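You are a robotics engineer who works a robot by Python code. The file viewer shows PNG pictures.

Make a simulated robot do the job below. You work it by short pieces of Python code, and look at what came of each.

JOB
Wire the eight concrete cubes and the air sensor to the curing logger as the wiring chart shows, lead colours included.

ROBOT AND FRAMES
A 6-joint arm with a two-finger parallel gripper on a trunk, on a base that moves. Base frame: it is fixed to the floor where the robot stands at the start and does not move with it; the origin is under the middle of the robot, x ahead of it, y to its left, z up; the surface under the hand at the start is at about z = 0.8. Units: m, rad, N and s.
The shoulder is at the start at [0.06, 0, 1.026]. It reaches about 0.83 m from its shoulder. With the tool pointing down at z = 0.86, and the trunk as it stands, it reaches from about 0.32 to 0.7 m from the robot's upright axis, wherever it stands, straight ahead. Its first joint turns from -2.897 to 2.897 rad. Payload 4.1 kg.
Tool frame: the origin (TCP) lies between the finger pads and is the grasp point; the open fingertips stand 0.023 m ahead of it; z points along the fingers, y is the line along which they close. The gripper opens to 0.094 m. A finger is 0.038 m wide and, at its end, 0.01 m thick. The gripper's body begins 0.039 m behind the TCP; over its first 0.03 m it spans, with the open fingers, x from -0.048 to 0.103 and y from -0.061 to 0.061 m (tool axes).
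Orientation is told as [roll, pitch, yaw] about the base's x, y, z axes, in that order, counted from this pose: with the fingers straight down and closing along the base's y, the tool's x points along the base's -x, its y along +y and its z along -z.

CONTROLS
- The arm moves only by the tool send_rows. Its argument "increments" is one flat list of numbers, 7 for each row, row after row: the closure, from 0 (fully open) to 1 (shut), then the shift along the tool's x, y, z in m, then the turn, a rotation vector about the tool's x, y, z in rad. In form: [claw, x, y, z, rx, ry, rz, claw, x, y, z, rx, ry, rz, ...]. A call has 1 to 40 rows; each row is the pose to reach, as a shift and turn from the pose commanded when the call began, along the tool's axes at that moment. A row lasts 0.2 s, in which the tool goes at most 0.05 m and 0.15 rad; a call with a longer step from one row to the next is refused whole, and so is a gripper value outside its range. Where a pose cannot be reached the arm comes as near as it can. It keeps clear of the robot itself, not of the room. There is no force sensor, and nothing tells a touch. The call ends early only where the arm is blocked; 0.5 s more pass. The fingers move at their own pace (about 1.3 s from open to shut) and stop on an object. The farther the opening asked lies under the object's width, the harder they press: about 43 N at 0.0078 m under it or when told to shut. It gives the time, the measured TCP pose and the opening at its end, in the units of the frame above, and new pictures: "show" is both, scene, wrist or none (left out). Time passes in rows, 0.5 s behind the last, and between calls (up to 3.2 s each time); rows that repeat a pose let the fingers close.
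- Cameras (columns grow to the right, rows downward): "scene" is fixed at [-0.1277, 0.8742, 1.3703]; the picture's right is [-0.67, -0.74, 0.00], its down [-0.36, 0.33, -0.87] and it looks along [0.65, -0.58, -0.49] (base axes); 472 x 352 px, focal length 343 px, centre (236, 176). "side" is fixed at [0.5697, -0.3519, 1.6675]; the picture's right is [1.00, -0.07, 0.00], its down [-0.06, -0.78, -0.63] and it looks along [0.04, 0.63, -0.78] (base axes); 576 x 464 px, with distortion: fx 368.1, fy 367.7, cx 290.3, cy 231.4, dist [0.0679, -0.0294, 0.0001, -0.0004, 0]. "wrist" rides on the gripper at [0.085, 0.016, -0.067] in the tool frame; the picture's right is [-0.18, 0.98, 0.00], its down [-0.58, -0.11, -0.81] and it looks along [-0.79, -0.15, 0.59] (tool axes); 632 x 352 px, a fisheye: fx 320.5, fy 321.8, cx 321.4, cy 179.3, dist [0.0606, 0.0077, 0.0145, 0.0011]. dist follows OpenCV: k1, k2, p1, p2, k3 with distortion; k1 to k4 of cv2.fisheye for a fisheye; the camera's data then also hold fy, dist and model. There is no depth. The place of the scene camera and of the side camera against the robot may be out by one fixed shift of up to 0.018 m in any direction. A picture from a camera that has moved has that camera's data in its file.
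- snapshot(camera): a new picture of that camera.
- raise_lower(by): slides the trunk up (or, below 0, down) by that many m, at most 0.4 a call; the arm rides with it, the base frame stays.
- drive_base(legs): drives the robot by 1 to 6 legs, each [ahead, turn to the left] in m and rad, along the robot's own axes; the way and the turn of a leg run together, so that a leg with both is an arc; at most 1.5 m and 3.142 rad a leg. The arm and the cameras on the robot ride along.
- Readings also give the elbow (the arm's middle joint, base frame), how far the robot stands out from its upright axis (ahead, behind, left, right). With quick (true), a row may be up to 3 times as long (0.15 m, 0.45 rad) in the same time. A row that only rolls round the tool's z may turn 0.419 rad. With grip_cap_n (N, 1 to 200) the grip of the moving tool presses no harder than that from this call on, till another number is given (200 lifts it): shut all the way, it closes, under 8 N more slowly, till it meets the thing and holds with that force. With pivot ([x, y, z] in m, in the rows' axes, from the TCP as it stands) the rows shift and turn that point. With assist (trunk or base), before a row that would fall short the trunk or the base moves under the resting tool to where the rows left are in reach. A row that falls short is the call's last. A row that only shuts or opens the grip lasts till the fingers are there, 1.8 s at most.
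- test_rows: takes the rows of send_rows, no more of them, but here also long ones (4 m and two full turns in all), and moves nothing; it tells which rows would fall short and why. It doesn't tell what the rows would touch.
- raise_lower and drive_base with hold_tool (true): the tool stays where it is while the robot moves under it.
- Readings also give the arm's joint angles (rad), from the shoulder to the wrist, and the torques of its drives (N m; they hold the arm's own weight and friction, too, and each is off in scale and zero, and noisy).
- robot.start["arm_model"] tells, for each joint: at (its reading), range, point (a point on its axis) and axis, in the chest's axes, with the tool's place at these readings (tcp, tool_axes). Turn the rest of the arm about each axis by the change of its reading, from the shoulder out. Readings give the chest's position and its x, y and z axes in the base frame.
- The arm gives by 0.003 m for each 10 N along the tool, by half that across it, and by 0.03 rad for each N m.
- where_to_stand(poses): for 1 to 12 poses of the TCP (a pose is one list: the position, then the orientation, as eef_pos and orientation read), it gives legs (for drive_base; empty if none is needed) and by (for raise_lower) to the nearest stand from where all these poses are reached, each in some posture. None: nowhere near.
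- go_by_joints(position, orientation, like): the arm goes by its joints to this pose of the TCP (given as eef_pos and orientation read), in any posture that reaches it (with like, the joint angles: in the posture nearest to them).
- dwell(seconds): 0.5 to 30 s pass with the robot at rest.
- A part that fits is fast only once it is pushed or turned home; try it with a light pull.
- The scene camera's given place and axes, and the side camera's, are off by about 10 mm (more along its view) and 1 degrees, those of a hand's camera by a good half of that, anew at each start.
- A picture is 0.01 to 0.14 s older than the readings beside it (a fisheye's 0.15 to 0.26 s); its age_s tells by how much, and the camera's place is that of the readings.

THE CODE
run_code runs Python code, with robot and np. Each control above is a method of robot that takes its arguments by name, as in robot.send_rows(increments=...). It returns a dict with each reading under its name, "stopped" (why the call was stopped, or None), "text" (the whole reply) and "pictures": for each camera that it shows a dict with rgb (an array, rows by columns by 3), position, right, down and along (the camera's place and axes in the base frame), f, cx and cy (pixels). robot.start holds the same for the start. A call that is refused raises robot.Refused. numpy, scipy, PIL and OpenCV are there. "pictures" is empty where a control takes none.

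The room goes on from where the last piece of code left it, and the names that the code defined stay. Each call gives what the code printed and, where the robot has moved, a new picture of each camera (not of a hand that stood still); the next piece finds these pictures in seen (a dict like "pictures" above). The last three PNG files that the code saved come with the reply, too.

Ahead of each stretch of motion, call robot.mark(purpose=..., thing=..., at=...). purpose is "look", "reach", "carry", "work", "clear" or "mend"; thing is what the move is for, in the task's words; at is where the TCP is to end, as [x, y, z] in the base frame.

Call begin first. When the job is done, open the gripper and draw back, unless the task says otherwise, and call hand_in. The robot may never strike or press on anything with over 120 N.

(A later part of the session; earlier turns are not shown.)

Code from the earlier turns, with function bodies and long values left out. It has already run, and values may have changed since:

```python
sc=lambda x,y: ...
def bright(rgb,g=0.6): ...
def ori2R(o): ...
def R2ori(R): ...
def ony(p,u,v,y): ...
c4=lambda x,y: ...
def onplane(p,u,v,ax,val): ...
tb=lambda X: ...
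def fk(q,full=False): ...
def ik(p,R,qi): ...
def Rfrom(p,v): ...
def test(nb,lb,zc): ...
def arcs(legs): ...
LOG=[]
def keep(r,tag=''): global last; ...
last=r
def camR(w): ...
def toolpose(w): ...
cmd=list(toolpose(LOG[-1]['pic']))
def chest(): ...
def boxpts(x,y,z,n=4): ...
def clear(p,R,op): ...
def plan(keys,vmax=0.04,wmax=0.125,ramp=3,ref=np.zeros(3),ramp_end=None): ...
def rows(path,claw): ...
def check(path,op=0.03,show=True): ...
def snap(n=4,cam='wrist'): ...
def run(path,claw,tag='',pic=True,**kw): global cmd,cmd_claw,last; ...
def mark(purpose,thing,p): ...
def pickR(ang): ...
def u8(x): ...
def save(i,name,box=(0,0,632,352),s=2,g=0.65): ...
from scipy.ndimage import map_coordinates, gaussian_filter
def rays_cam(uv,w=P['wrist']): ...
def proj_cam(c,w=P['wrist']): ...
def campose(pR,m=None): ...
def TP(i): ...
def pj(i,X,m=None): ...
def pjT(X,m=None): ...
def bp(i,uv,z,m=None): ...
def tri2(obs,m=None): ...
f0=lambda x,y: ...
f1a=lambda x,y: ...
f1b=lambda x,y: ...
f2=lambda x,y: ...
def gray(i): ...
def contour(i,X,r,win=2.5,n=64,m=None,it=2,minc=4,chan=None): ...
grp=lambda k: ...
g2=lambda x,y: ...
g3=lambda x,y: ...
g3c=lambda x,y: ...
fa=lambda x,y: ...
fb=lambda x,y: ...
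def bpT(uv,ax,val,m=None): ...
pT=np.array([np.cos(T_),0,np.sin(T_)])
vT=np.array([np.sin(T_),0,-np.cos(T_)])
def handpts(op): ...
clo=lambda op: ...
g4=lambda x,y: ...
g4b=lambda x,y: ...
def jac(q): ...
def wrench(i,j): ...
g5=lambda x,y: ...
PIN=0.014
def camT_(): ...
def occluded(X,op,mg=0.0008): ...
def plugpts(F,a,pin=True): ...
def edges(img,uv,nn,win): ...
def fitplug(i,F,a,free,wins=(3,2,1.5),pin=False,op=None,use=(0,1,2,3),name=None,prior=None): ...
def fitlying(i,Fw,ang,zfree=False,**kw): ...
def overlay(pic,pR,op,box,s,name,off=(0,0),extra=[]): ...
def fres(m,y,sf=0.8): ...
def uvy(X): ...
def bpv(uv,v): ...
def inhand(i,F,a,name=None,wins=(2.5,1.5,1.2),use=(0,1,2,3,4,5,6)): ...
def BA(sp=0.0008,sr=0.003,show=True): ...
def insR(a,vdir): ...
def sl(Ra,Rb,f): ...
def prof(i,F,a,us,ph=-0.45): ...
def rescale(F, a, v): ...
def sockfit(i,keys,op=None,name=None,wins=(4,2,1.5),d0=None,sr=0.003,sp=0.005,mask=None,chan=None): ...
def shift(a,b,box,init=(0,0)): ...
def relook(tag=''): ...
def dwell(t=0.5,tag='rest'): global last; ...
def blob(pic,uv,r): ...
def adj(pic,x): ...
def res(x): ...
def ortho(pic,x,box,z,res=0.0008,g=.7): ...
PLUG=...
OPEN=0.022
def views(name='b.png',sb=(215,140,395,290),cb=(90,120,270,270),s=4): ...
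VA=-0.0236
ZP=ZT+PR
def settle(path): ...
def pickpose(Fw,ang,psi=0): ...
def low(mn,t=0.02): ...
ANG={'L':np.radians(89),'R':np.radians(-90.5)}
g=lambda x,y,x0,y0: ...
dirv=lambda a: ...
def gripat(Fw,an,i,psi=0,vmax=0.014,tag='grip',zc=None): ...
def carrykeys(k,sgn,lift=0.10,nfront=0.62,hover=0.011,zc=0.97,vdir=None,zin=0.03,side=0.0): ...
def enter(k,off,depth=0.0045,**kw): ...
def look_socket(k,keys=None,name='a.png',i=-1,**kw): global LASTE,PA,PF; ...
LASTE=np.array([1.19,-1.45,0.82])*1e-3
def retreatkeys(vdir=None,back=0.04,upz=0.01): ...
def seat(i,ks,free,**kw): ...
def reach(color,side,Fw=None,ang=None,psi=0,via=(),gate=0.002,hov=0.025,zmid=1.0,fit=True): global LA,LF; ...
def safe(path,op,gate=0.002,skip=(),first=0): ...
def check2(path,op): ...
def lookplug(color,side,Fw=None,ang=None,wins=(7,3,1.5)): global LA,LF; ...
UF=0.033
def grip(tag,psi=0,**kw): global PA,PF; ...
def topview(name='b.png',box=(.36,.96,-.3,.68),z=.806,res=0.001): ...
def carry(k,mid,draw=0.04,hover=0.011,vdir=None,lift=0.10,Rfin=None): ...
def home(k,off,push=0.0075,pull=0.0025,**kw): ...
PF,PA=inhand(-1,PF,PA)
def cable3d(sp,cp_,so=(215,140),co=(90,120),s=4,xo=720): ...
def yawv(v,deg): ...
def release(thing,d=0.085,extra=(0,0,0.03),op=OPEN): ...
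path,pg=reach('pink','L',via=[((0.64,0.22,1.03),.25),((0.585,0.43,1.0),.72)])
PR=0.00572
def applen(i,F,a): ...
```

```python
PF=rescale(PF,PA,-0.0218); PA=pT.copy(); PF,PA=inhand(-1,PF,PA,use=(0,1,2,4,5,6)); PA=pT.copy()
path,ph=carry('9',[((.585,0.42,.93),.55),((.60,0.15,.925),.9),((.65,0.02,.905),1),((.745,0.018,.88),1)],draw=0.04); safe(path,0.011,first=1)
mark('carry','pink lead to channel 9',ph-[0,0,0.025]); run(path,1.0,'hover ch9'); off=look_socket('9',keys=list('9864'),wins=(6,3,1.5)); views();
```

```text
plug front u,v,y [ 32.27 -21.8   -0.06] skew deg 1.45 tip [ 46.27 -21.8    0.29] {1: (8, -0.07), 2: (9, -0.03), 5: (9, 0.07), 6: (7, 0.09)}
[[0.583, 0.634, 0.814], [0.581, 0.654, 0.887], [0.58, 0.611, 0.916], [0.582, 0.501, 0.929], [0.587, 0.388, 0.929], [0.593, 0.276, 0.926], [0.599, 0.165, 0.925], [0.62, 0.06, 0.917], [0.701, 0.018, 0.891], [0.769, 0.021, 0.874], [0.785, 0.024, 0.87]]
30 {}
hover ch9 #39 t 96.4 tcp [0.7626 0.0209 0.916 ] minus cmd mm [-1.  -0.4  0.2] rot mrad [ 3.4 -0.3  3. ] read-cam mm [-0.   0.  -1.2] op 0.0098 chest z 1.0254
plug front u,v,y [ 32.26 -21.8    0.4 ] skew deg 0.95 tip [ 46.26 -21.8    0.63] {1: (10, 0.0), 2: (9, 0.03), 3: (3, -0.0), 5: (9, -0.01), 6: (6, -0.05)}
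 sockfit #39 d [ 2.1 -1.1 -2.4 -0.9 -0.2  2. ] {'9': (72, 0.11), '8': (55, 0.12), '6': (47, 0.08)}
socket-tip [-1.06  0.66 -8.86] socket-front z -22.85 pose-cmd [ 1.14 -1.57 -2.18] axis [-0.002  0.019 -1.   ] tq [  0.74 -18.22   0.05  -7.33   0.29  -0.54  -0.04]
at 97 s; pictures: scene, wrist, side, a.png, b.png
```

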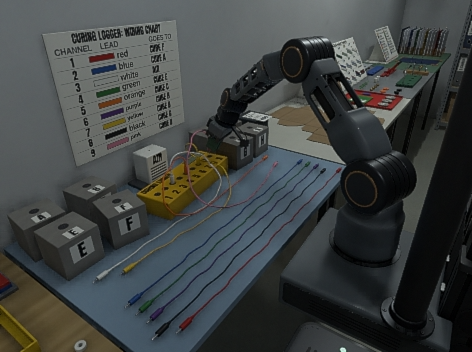

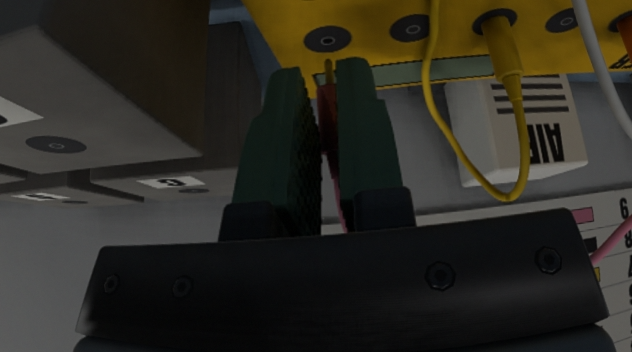

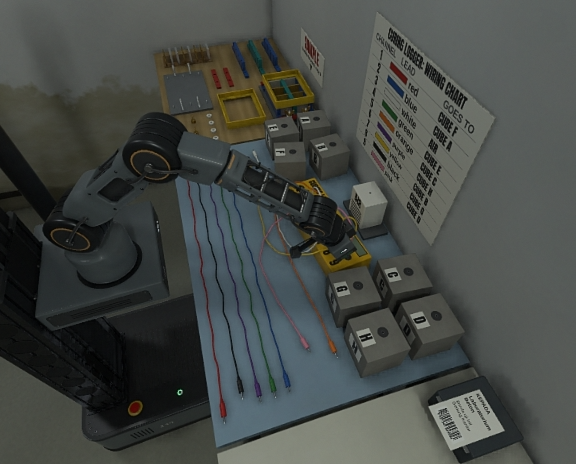

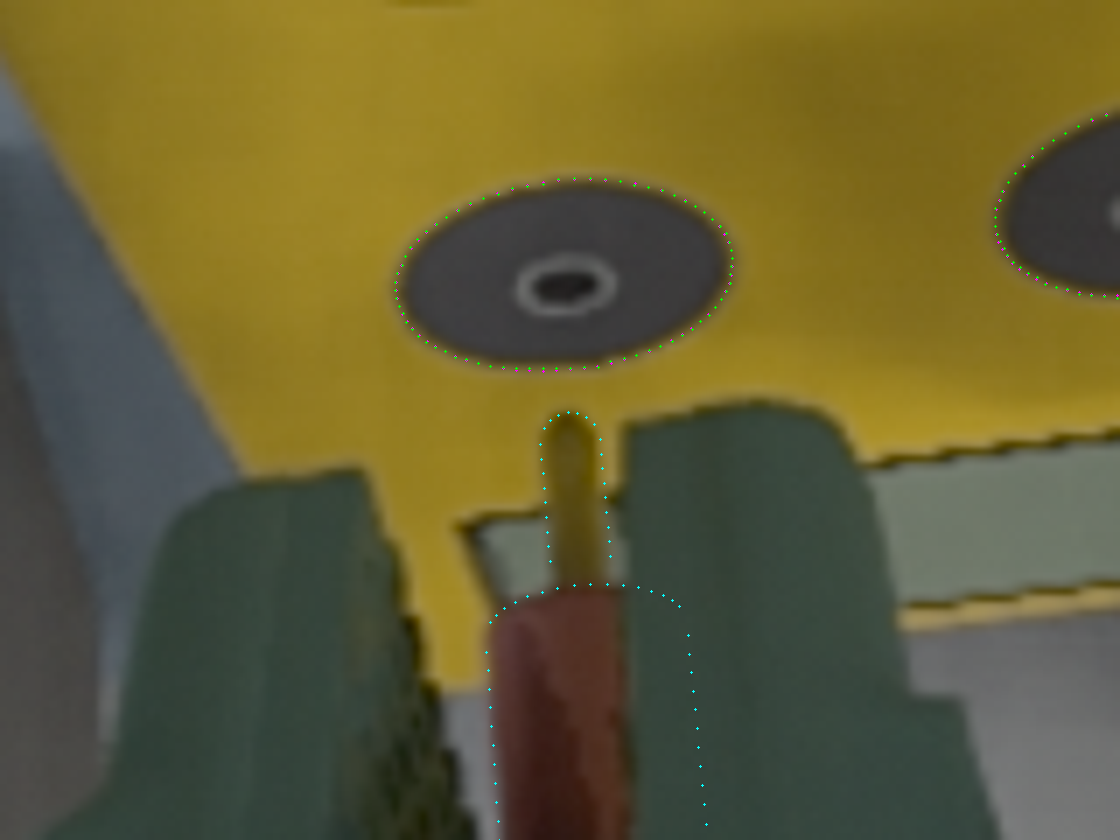

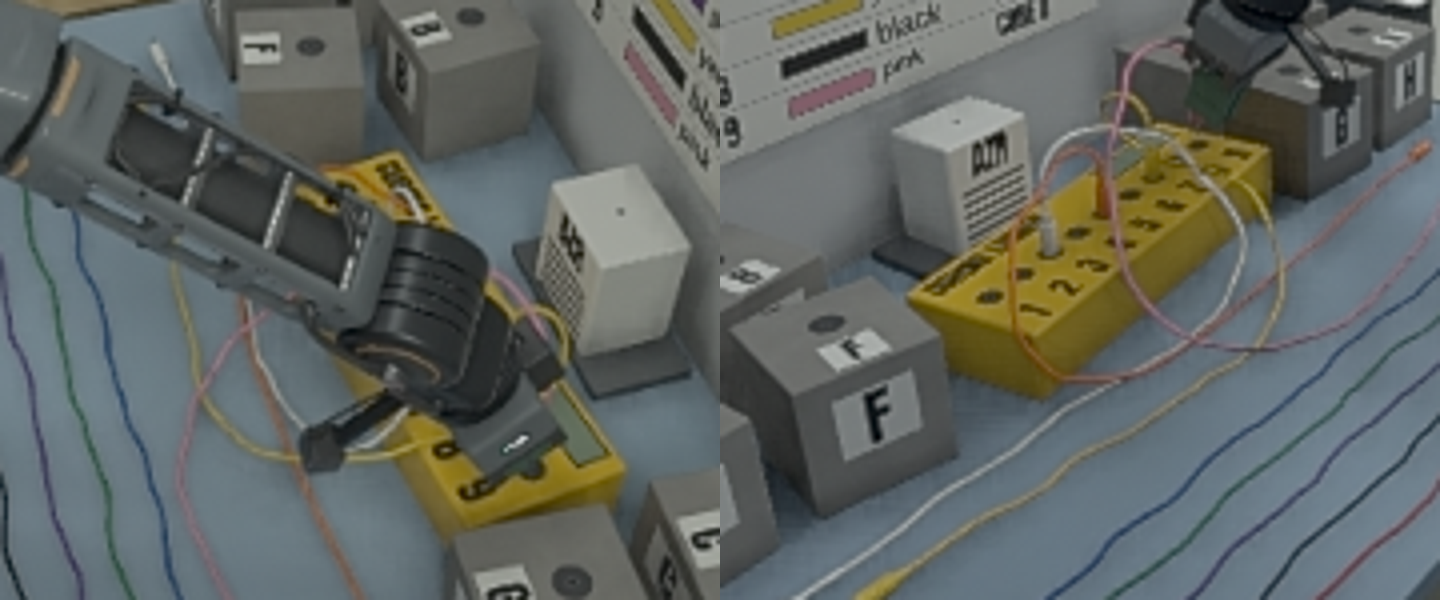

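```python
def insert(k,off,thing,bias=(0,0,0),**kw):
    mark('work',thing,cmd[0]+off-[0,0,0.014])
    o=off+np.array(bias); o[2]=off[2]+(LASTE[2]-0.0008)*0.7
    off=enter(k,o,depth=0.0048,**kw)
    if off[2]>0.0025 and np.hypot(*off[:2])<0.0016: off=home(k,off,**kw)
    else: print('NOT ENTERED?')
    return off
off=insert('9',off,'pink lead into channel 9',keys=list('9864'))
```

```text
enter 9 #40 t 97.7 tcp [0.7635 0.0208 0.9023] minus cmd mm [ 1.  -1.2  2.2] rot mrad [ 0.8 -7.2  2.3] read-cam mm [-2.1 -0.6 -0.6] op 0.0098 chest z 1.0255
plug front u,v,y [ 32.33 -21.8    0.45] skew deg 1.25 tip [ 46.32 -21.8    0.76] {1: (8, -0.09), 2: (7, 0.06), 3: (4, -0.21), 5: (8, -0.01)}
 sockfit #40 d [ 0.5 -0.2 -0.3  0.8  4.6  0.9] {'9': (29, 0.19), '8': (54, 0.13), '6': (45, 0.08)}
socket-tip [-0.36 -0.24  2.78] socket-front z -11.21 pose-cmd [ 1.41 -1.38  1.94] axis [-0.     0.023 -1.   ] tq [ -0.21 -15.8   -0.2   -5.97   0.04  -0.07   0.03]
home+pull 9 #41 t 99.6 tcp [0.7616 0.0219 0.8919] minus cmd mm [-0.7  0.  -1.4] rot mrad [ 0.7 -1.9 -3.6] read-cam mm [-1.2 -0.8  1. ] op 0.0098 chest z 1.026
plug front u,v,y [ 32.34 -21.8   -0.02] skew deg -2.08 tip [ 46.33 -21.8   -0.53] {1: (9, 0.06), 2: (9, -0.44), 3: (4, 0.32), 5: (1, 0.06)}
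 sockfit #41 d [ 1.9 -1.  -1.1 -2.5 -3.1  0.6] {'9': (9, 0.19), '8': (54, 0.12), '6': (47, 0.08)}
socket-tip [-0.25  1.   13.97] socket-front z -0.02 pose-cmd [ 1.2  -0.92 -2.51] axis [ 0.009 -0.038 -0.999] tq [  1.41 -19.56  -0.11  -7.44  -0.11  -0.2    0.03]
at 100 s; pictures: scene, wrist, side, a.png
```

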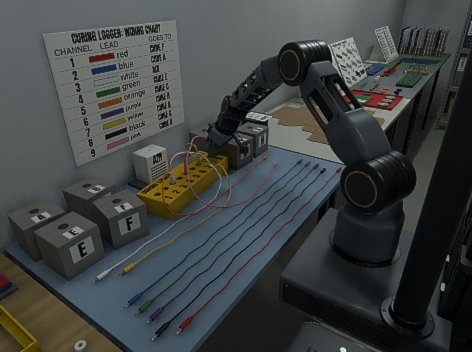

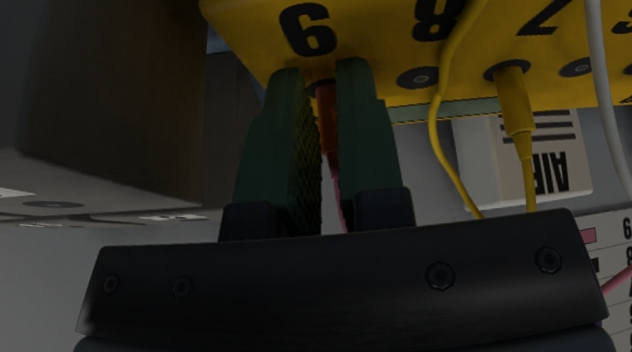

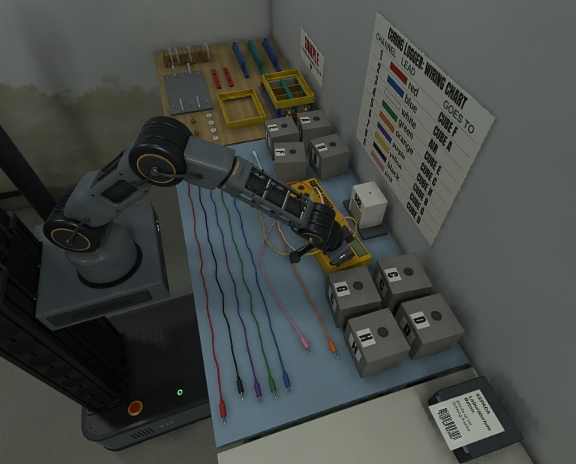

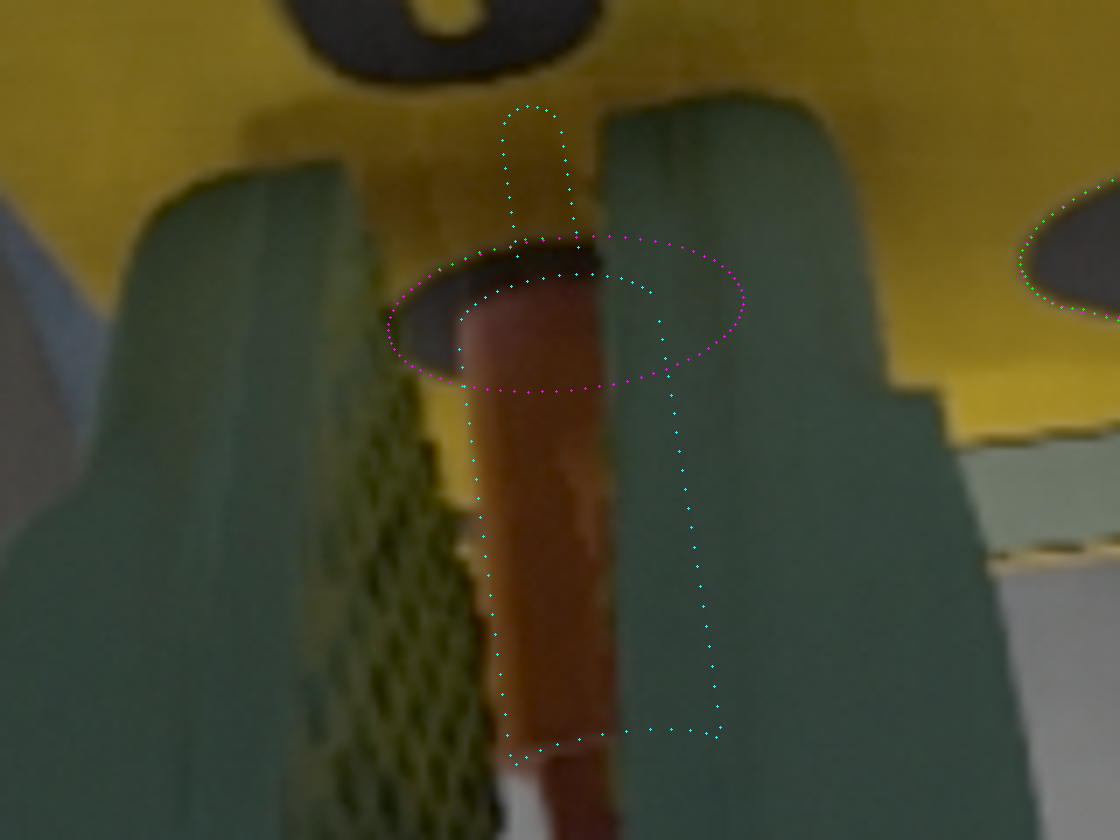

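```python
FULL=['3','5','7','9']
def release_reach(thing,color,side,via,Fw=None,ang=None,psi=0,d=0.07,extra=(0,0,0.02),op=None,hov=0.025,pre=0.085):
    op=OPEN if op is None else op
    Fw=PLUG[color][side] if Fw is None else Fw; ang=ANG[side] if ang is None else ang
    pg,Rp=pickpose(Fw,ang,psi); zt=cmd[1][:,2]; k1=[(cmd[0]-0.035*zt,cmd[1]),(cmd[0]-d*zt+np.array(extra),sl(cmd[1],Rp,.02))]
    keys=k1+[(np.array(v[0],float),sl(cmd[1],Rp,v[1])) for v in via]+[(pg-0.015*dirv(ang+psi)+[-0.004,0,pre],sl(cmd[1],Rp,.97)),(pg+[0,0,hov],Rp)]
    path=[(cmd[0].copy(),cmd[1])]+settle(plan(keys,vmax=0.04,wmax=0.13,ramp=3,ramp_end=4)); safe(path,op,first=2)
    j=int(np.argmin([np.linalg.norm(p-k1[1][0]) for p,R in path]))+1
    mark('clear',thing,path[j-1][0]); run(path[:j],clo(op),'released',pic=False)
    rest=settle(plan(keys[2:],vmax=0.04,wmax=0.13,ramp=1,ramp_end=4))
    mark('reach','%s lead, %s plug'%(color,{'L':'left','R':'right'}[side]),pg); run(rest,clo(op),'hover %s %s'%(color,side))
release_reach('pink lead in channel 9','blue','R',[((0.60,-0.03,0.99),.4)])
lookplug('blue','R',np.array(PLUG['blue']['R'])+[-0.001,0.003]); topview();
```

```text
23 {}
hover blue R #42 t 105.9 tcp [ 0.5402 -0.1951  0.8554] minus cmd mm [-2.9 -1.1  0.8] rot mrad [1.4 5.7 4. ] read-cam mm [ 0.3  0.2 -0.5] op 0.0221 chest z 1.0262
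plug [ 0.5404 -0.226   0.806 ] -90.5 [[ 30.9 -49.4  -0.6]] {0: (22, 0.16), 1: (22, -0.14), 2: (16, -0.04)}
at 106 s; pictures: scene, wrist, side, a.png, b.png
```

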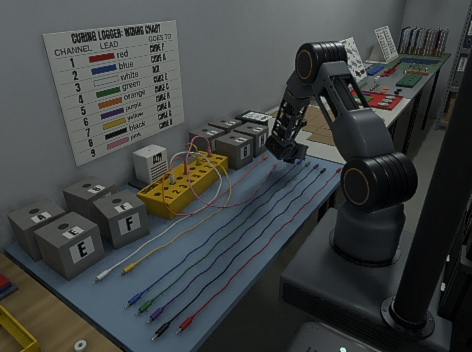

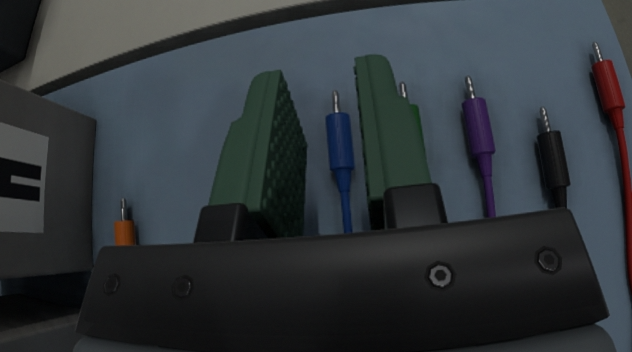

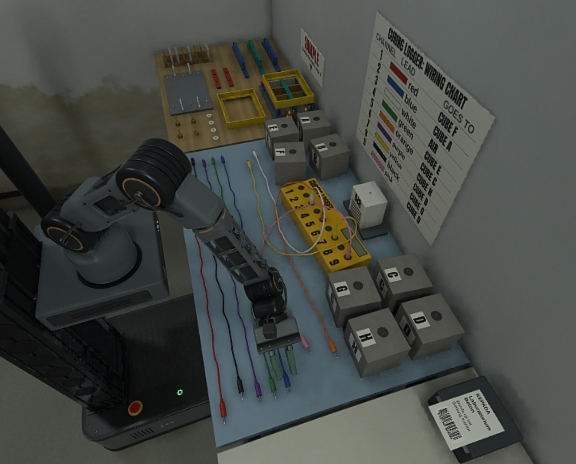

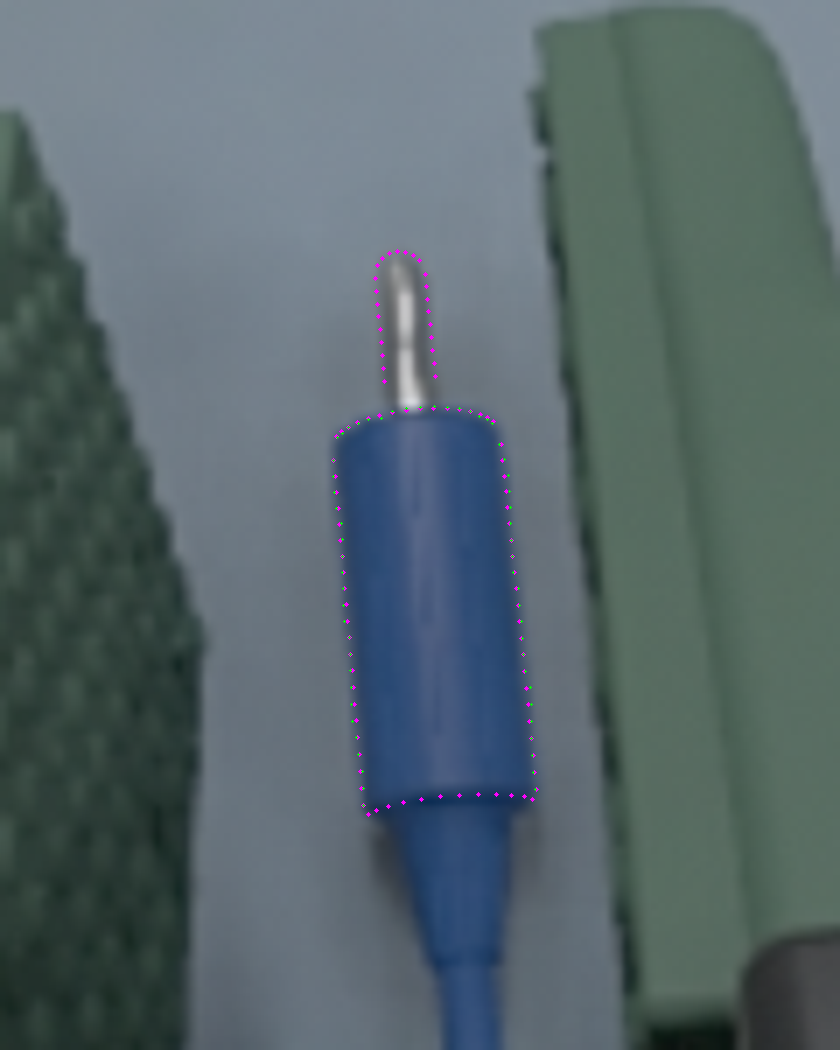

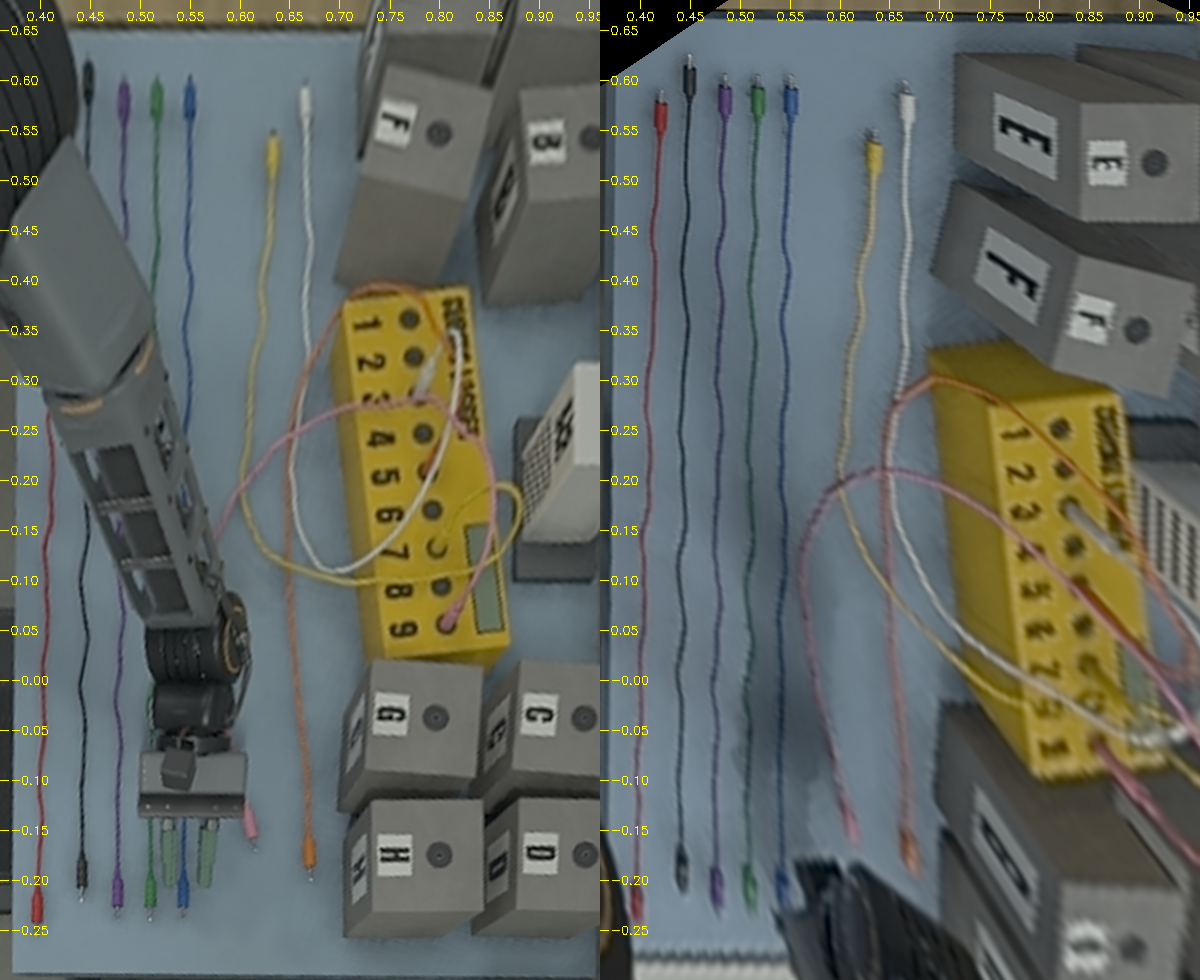

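```python
def grip(tag,psi=0,**kw):
    global PF,PA
    gripat(LF,LA,len(LOG)-1,psi,tag=tag,**kw); i=len(LOG)-1
    PF,PA=inhand(i,UF*pT+VA*vT,pT,wins=(4.5,2,1.2),use=(0,1,2,4,5,6)); al=applen(i,PF,PA); z=0.5*(LOG[i]['pos'][2]+TP(i)[0][2])
    v1=0.8061-z; v2=-0.0236+(al[0]-26.4)/26.4*0.1177*0.8; v=0.75*v1+0.25*np.clip(v2,v1-.003,v1+.003); print('v by height %.1f by length %.1f ->%.1f'%(v1*1e3,v2*1e3,v*1e3),al)
    PF=rescale(PF,PA,v); PF,PA=inhand(i,PF,PA,'a.png',use=(0,1,2,4,5,6))
    if abs(PA[1])<0.04 and psi==0: PA=pT.copy()
grip('grip blue R')
assert 0.009<last['opening']<0.0112 and 0.031<PF@pT<0.035
path,ph=carry('2',[((.55,-0.03,.93),.55),((.58,0.17,.925),.92),((.635,0.26,.905),1),((.715,0.269,.882),1)],draw=0.025); safe(path,0.011,first=1)
mark('carry','blue lead to channel 2',ph-[0,0,0.025]); run(path,1.0,'hover ch2'); off=look_socket('2',keys=list('2146'),wins=(6,3,1.5)); views();
```

```text
grip blue R #43 t 107.7 tcp [ 0.5447 -0.1927  0.8289] minus cmd mm [ 0.9 -0.8  1.1] rot mrad [ 2.4  3.7 -2.9] read-cam mm [-2.8 -1.  -0.9] op 0.0101 chest z 1.0262
tq [  0.62 -16.69  -0.09  -4.81  -0.39   0.82  -0.03] before [  0.94 -16.1   -0.11  -5.14  -0.46   0.73   0.01]
plug front u,v,y [ 32.52 -23.6    0.37] skew deg 4.51 tip [ 46.48 -23.6    1.47] {1: (9, -0.08), 2: (8, -0.01), 5: (9, 0.09), 6: (3, 0.12)}
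v by height -22.4 by length -23.6 ->-22.7 (np.float64(26.4), 28.6)
plug front u,v,y [ 32.06 -22.68   0.49] skew deg 4.47 tip [ 46.01 -22.68   1.58] {1: (8, -0.05), 2: (8, 0.02), 5: (9, 0.06), 6: (3, -0.01)}
[[0.541, -0.244, 0.814], [0.539, -0.254, 0.89], [0.54, -0.195, 0.919], [0.546, -0.086, 0.93], [0.555, 0.018, 0.928], [0.569, 0.11, 0.926], [0.596, 0.214, 0.92], [0.674, 0.265, 0.893], [0.739, 0.272, 0.875], [0.756, 0.274, 0.87]]
27 {}
hover ch2 #44 t 113.4 tcp [0.7323 0.273  0.9142] minus cmd mm [-0.5 -0.4 -1.3] rot mrad [ 0.   5.2 -1.4] read-cam mm [ 0.3 -0.8  0.7] op 0.0101 chest z 1.0262
plug front u,v,y [ 32.07 -22.68   0.01] skew deg 0.03 tip [ 46.07 -22.68   0.02] {1: (9, -0.04), 2: (9, -0.04), 3: (3, 0.3), 5: (4, 0.0), 6: (4, -0.32)}
 sockfit #44 d [ 1.3 -0.3 -1.  -1.1 -0.1 -0.6] {'2': (62, 0.09), '1': (59, 0.09), '4': (72, 0.08), '6': (72, 0.1)}
socket-tip [-0.74  2.28 -8.69] socket-front z -22.64 pose-cmd [ 0.79 -0.63 -2.26] axis [ 0.004 -0.078 -0.997] tq [  0.78 -16.41  -0.07  -7.03  -0.2   -0.74   0.03]
at 114 s; pictures: scene, wrist, side, a.png, b.png
```

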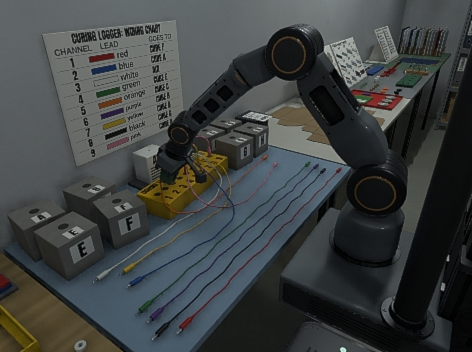

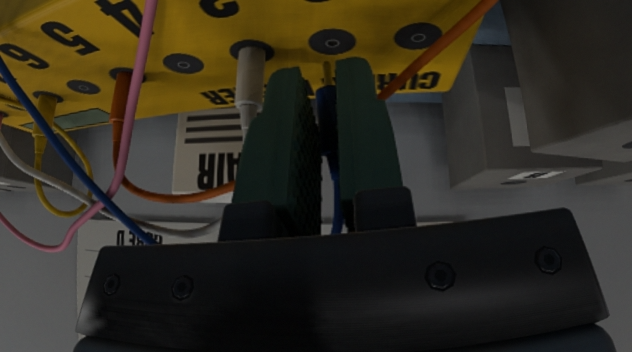

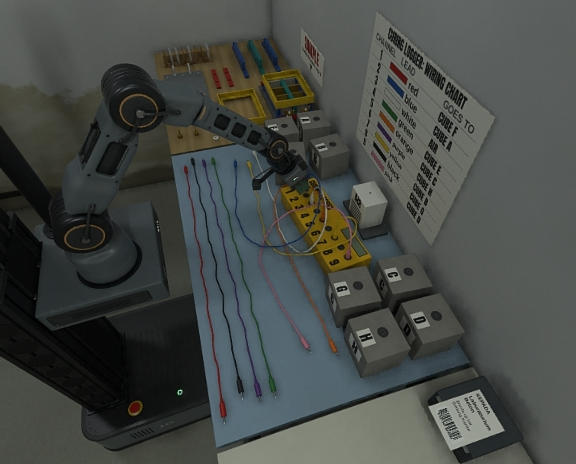

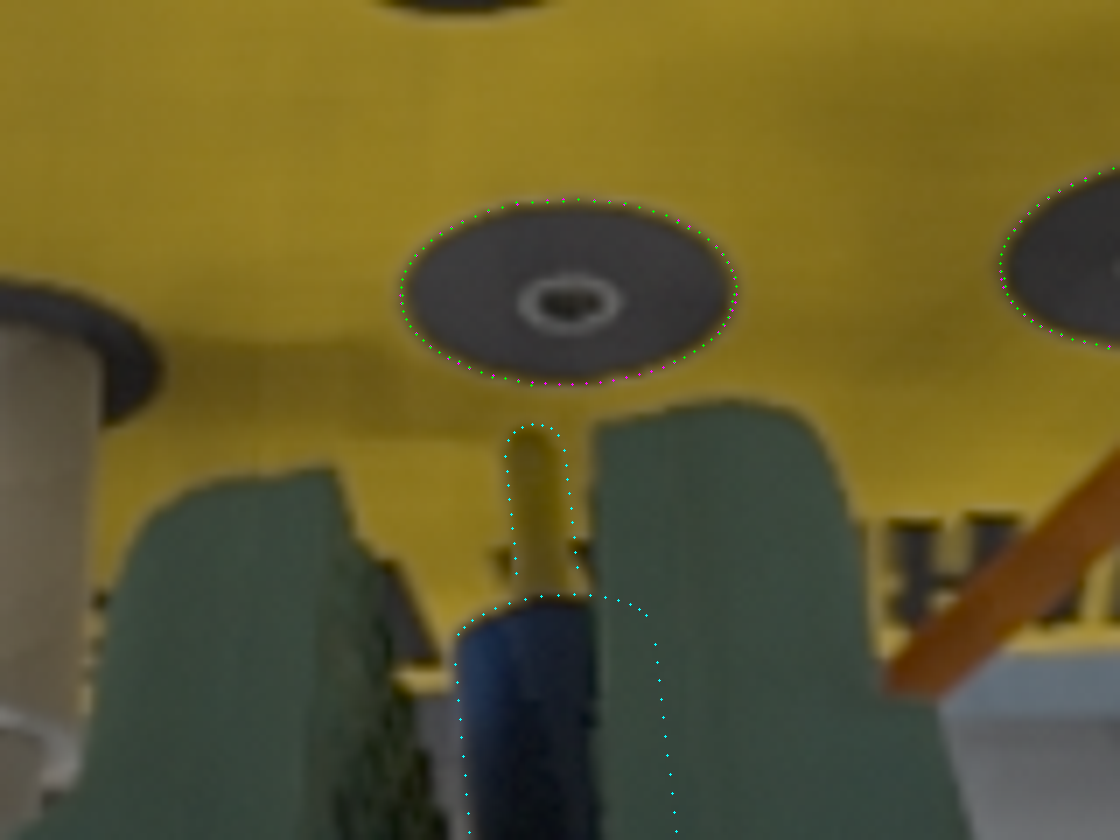

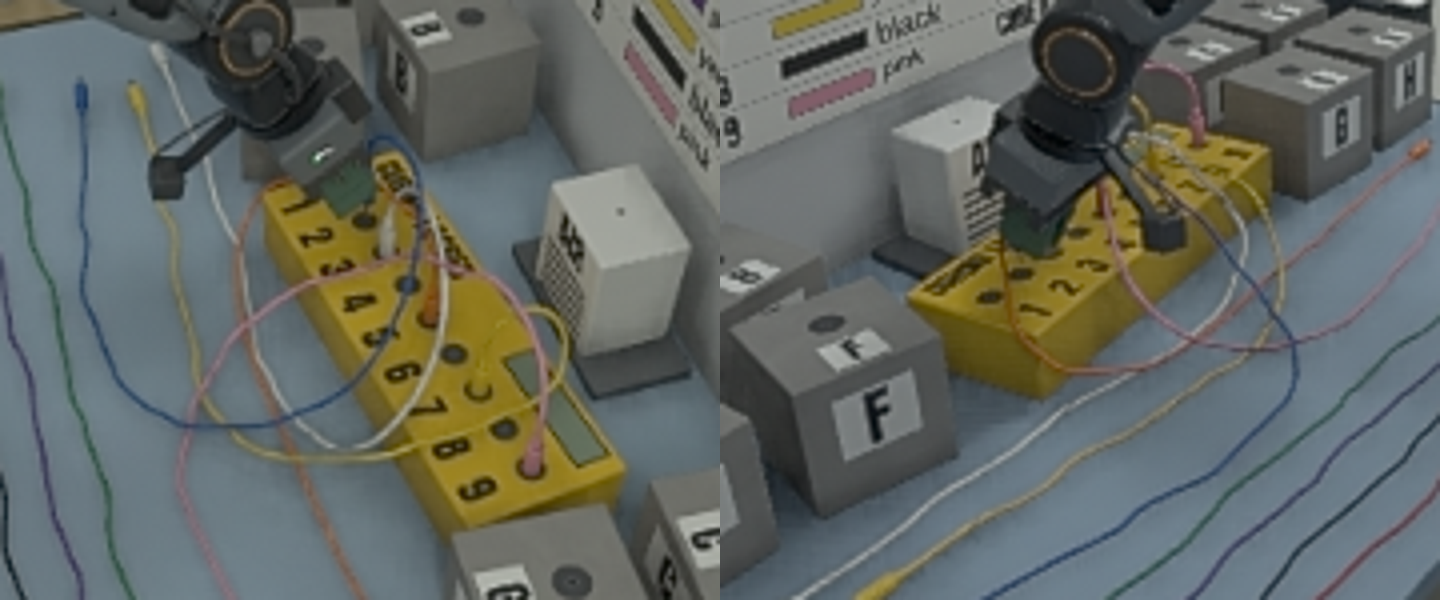

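```python
def upright(k,off,drop=0.003,vdir=None,**kw):
    tipT=PF+PIN*PA; tip=cmd[0]+cmd[1]@tipT; vd=cmd[1]@vT if vdir is None else vdir; Ri=insR(PA,vd); X=tip+[off[0],off[1],-drop]
    run(settle(plan([(X-Ri@tipT,Ri)],vmax=0.004,wmax=0.05,ramp=1,ramp_end=1,ref=tipT)),1.0,'upright '+k); return look_socket(k,**kw)
off=upright('2',off,drop=0.002,keys=list('2146'))
assert np.hypot(*off[:2])<0.003
off=insert('2',off,'blue lead into channel 2',keys=list('2146'))
```

```text
upright 2 #45 t 114.9 tcp [0.7307 0.2714 0.9146] minus cmd mm [-1.7 -0.7  1. ] rot mrad [-1.6 -1.  -0.9] read-cam mm [-0.6 -0.1 -1.1] op 0.0101 chest z 1.0262
plug front u,v,y [ 31.99 -22.68  -0.1 ] skew deg -0.06 tip [ 45.99 -22.68  -0.12] {1: (9, -0.06), 2: (9, 0.04), 3: (2, 0.15), 4: (1, -0.66), 5: (9, 0.04), 6: (6, -0.37)}
 sockfit #45 d [ 2.6  0.1 -2.4 -9.1  0.8 -1.7] {'2': (63, 0.08), '1': (72, 0.11), '4': (72, 0.11), '6': (72, 0.09)}
socket-tip [-0.34  0.62 -7.66] socket-front z -21.66 pose-cmd [ 0.86 -0.66 -1.47] axis [ 0.    -0.012 -1.   ] tq [  1.07 -16.19  -0.17  -6.96   0.01  -0.77  -0.04]
enter 2 #46 t 116.0 tcp [0.7307 0.2729 0.9017] minus cmd mm [-1.5  0.1  2.1] rot mrad [-1.1 -7.7 -3.8] read-cam mm [ 0.6 -1.9 -1. ] op 0.0101 chest z 1.0263
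plug front u,v,y [ 32.03 -22.68  -0.01] skew deg 0.89 tip [ 46.03 -22.68   0.21] {1: (9, -0.06), 2: (9, 0.07), 3: (2, -0.35), 5: (5, 0.54)}
 sockfit #46 d [ 2.  -1.  -1.6 -1.6  2.8  1.7] {'2': (19, 0.19), '1': (72, 0.1), '4': (72, 0.13), '6': (72, 0.11)}
socket-tip [ 0.12 -0.51  4.32] socket-front z -9.68 pose-cmd [ 0.56 -0.86  0.52] axis [ 0.003  0.012 -1.   ] tq [ -0.79 -14.35  -0.14  -5.39   0.15  -0.27  -0.06]
home+pull 2 #47 t 118.0 tcp [0.7306 0.2722 0.8919] minus cmd mm [-1.6 -0.3 -1.1] rot mrad [-1.  -3.4 -1.9] read-cam mm [ 0.9 -1.8 -0.6] op 0.0101 chest z 1.0259
plug front u,v,y [ 31.63 -22.68   0.4 ] skew deg 3.93 tip [ 45.59 -22.68   1.36] {1: (8, -0.01), 2: (5, 0.01), 3: (2, 0.1)}
 sockfit #47 d [ 2.3 -0.1 -1.3 -3.  -4.  -4.1] {'2': (4, 0.07), '1': (51, 0.13), '4': (72, 0.1), '6': (72, 0.11)}
socket-tip [-0.06 -1.71 13.42] socket-front z -0.55 pose-cmd [ 0.69 -0.4  -2.41] axis [-0.     0.064 -0.998] tq [  0.39 -16.16  -0.08  -7.29   0.1   -0.52  -0.05]
at 118 s; pictures: scene, wrist, side, a.png
```

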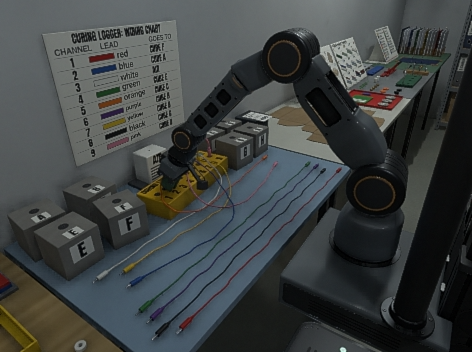

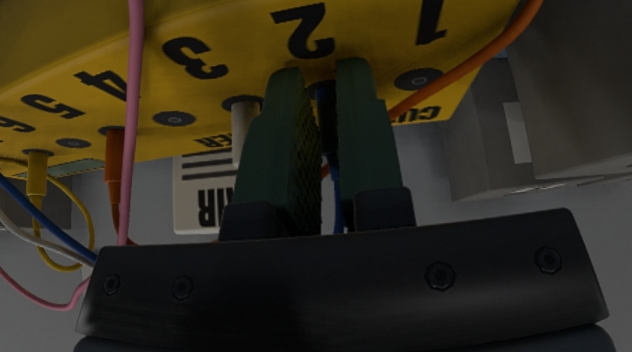

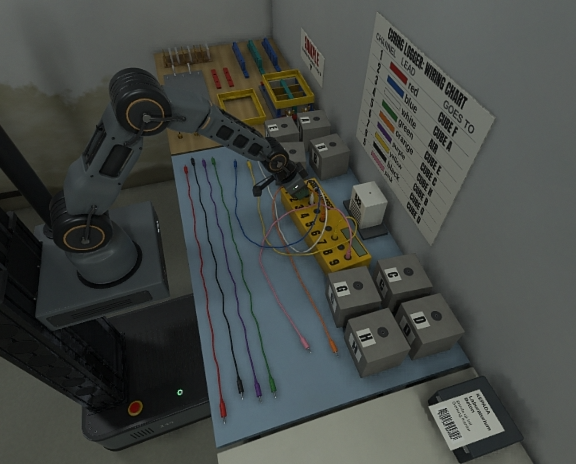

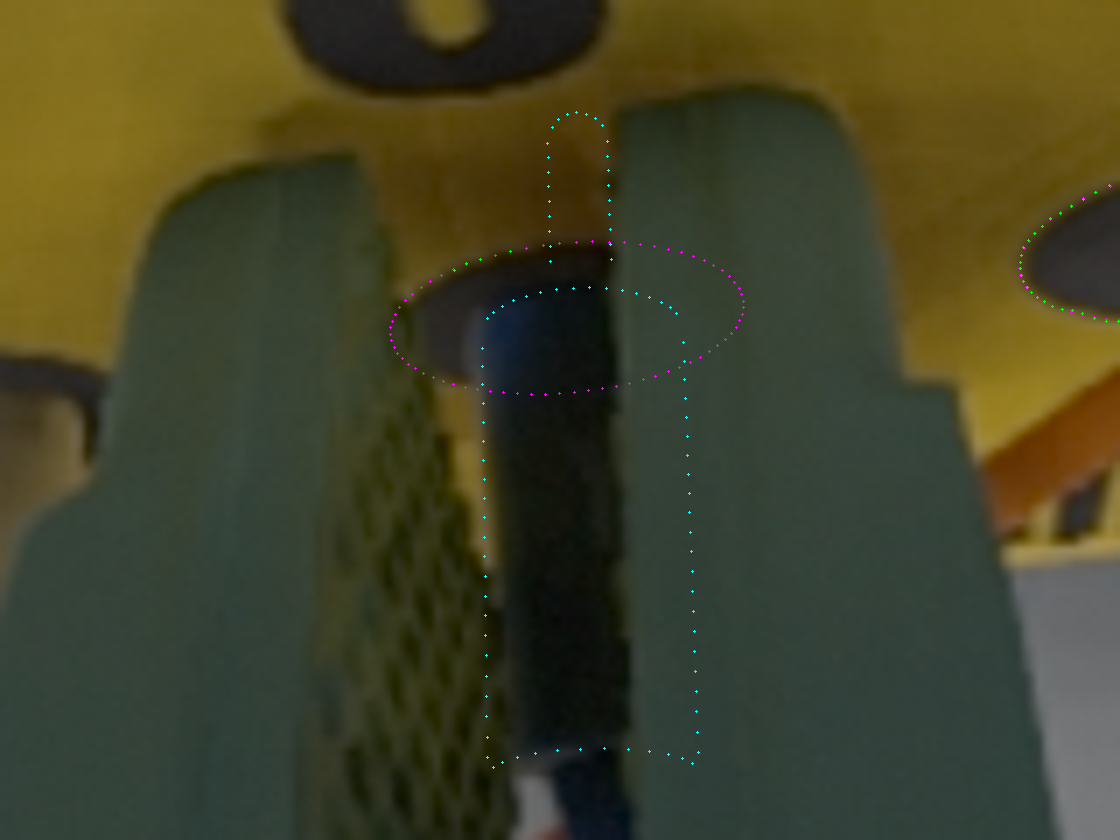

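```python
FULL=['2','3','5','7','9']
release_reach('blue lead in channel 2','green','R',[((0.60,0.22,1.03),.15),((0.52,0.0,1.0),.62)],d=0.08,extra=(0,0,0.025))
lookplug('green','R',np.array(PLUG['green']['R'])+[-0.001,0.002]); topview(); views('c.png');
```

```text
24 {}
hover green R #48 t 124.5 tcp [ 0.5097 -0.1935  0.8558] minus cmd mm [-0.6  0.3  1.2] rot mrad [ 4.  -1.3 -1.5] read-cam mm [ 0.1 -2.5  0.9] op 0.0217 chest z 1.0262
plug [ 0.5085 -0.222   0.806 ] -90.6 [[ 28.8 -49.7   0.9]] {0: (21, -0.17), 1: (22, 0.18), 2: (16, -0.02)}
at 124 s; pictures: scene, wrist, side, a.png, b.png, c.png
```

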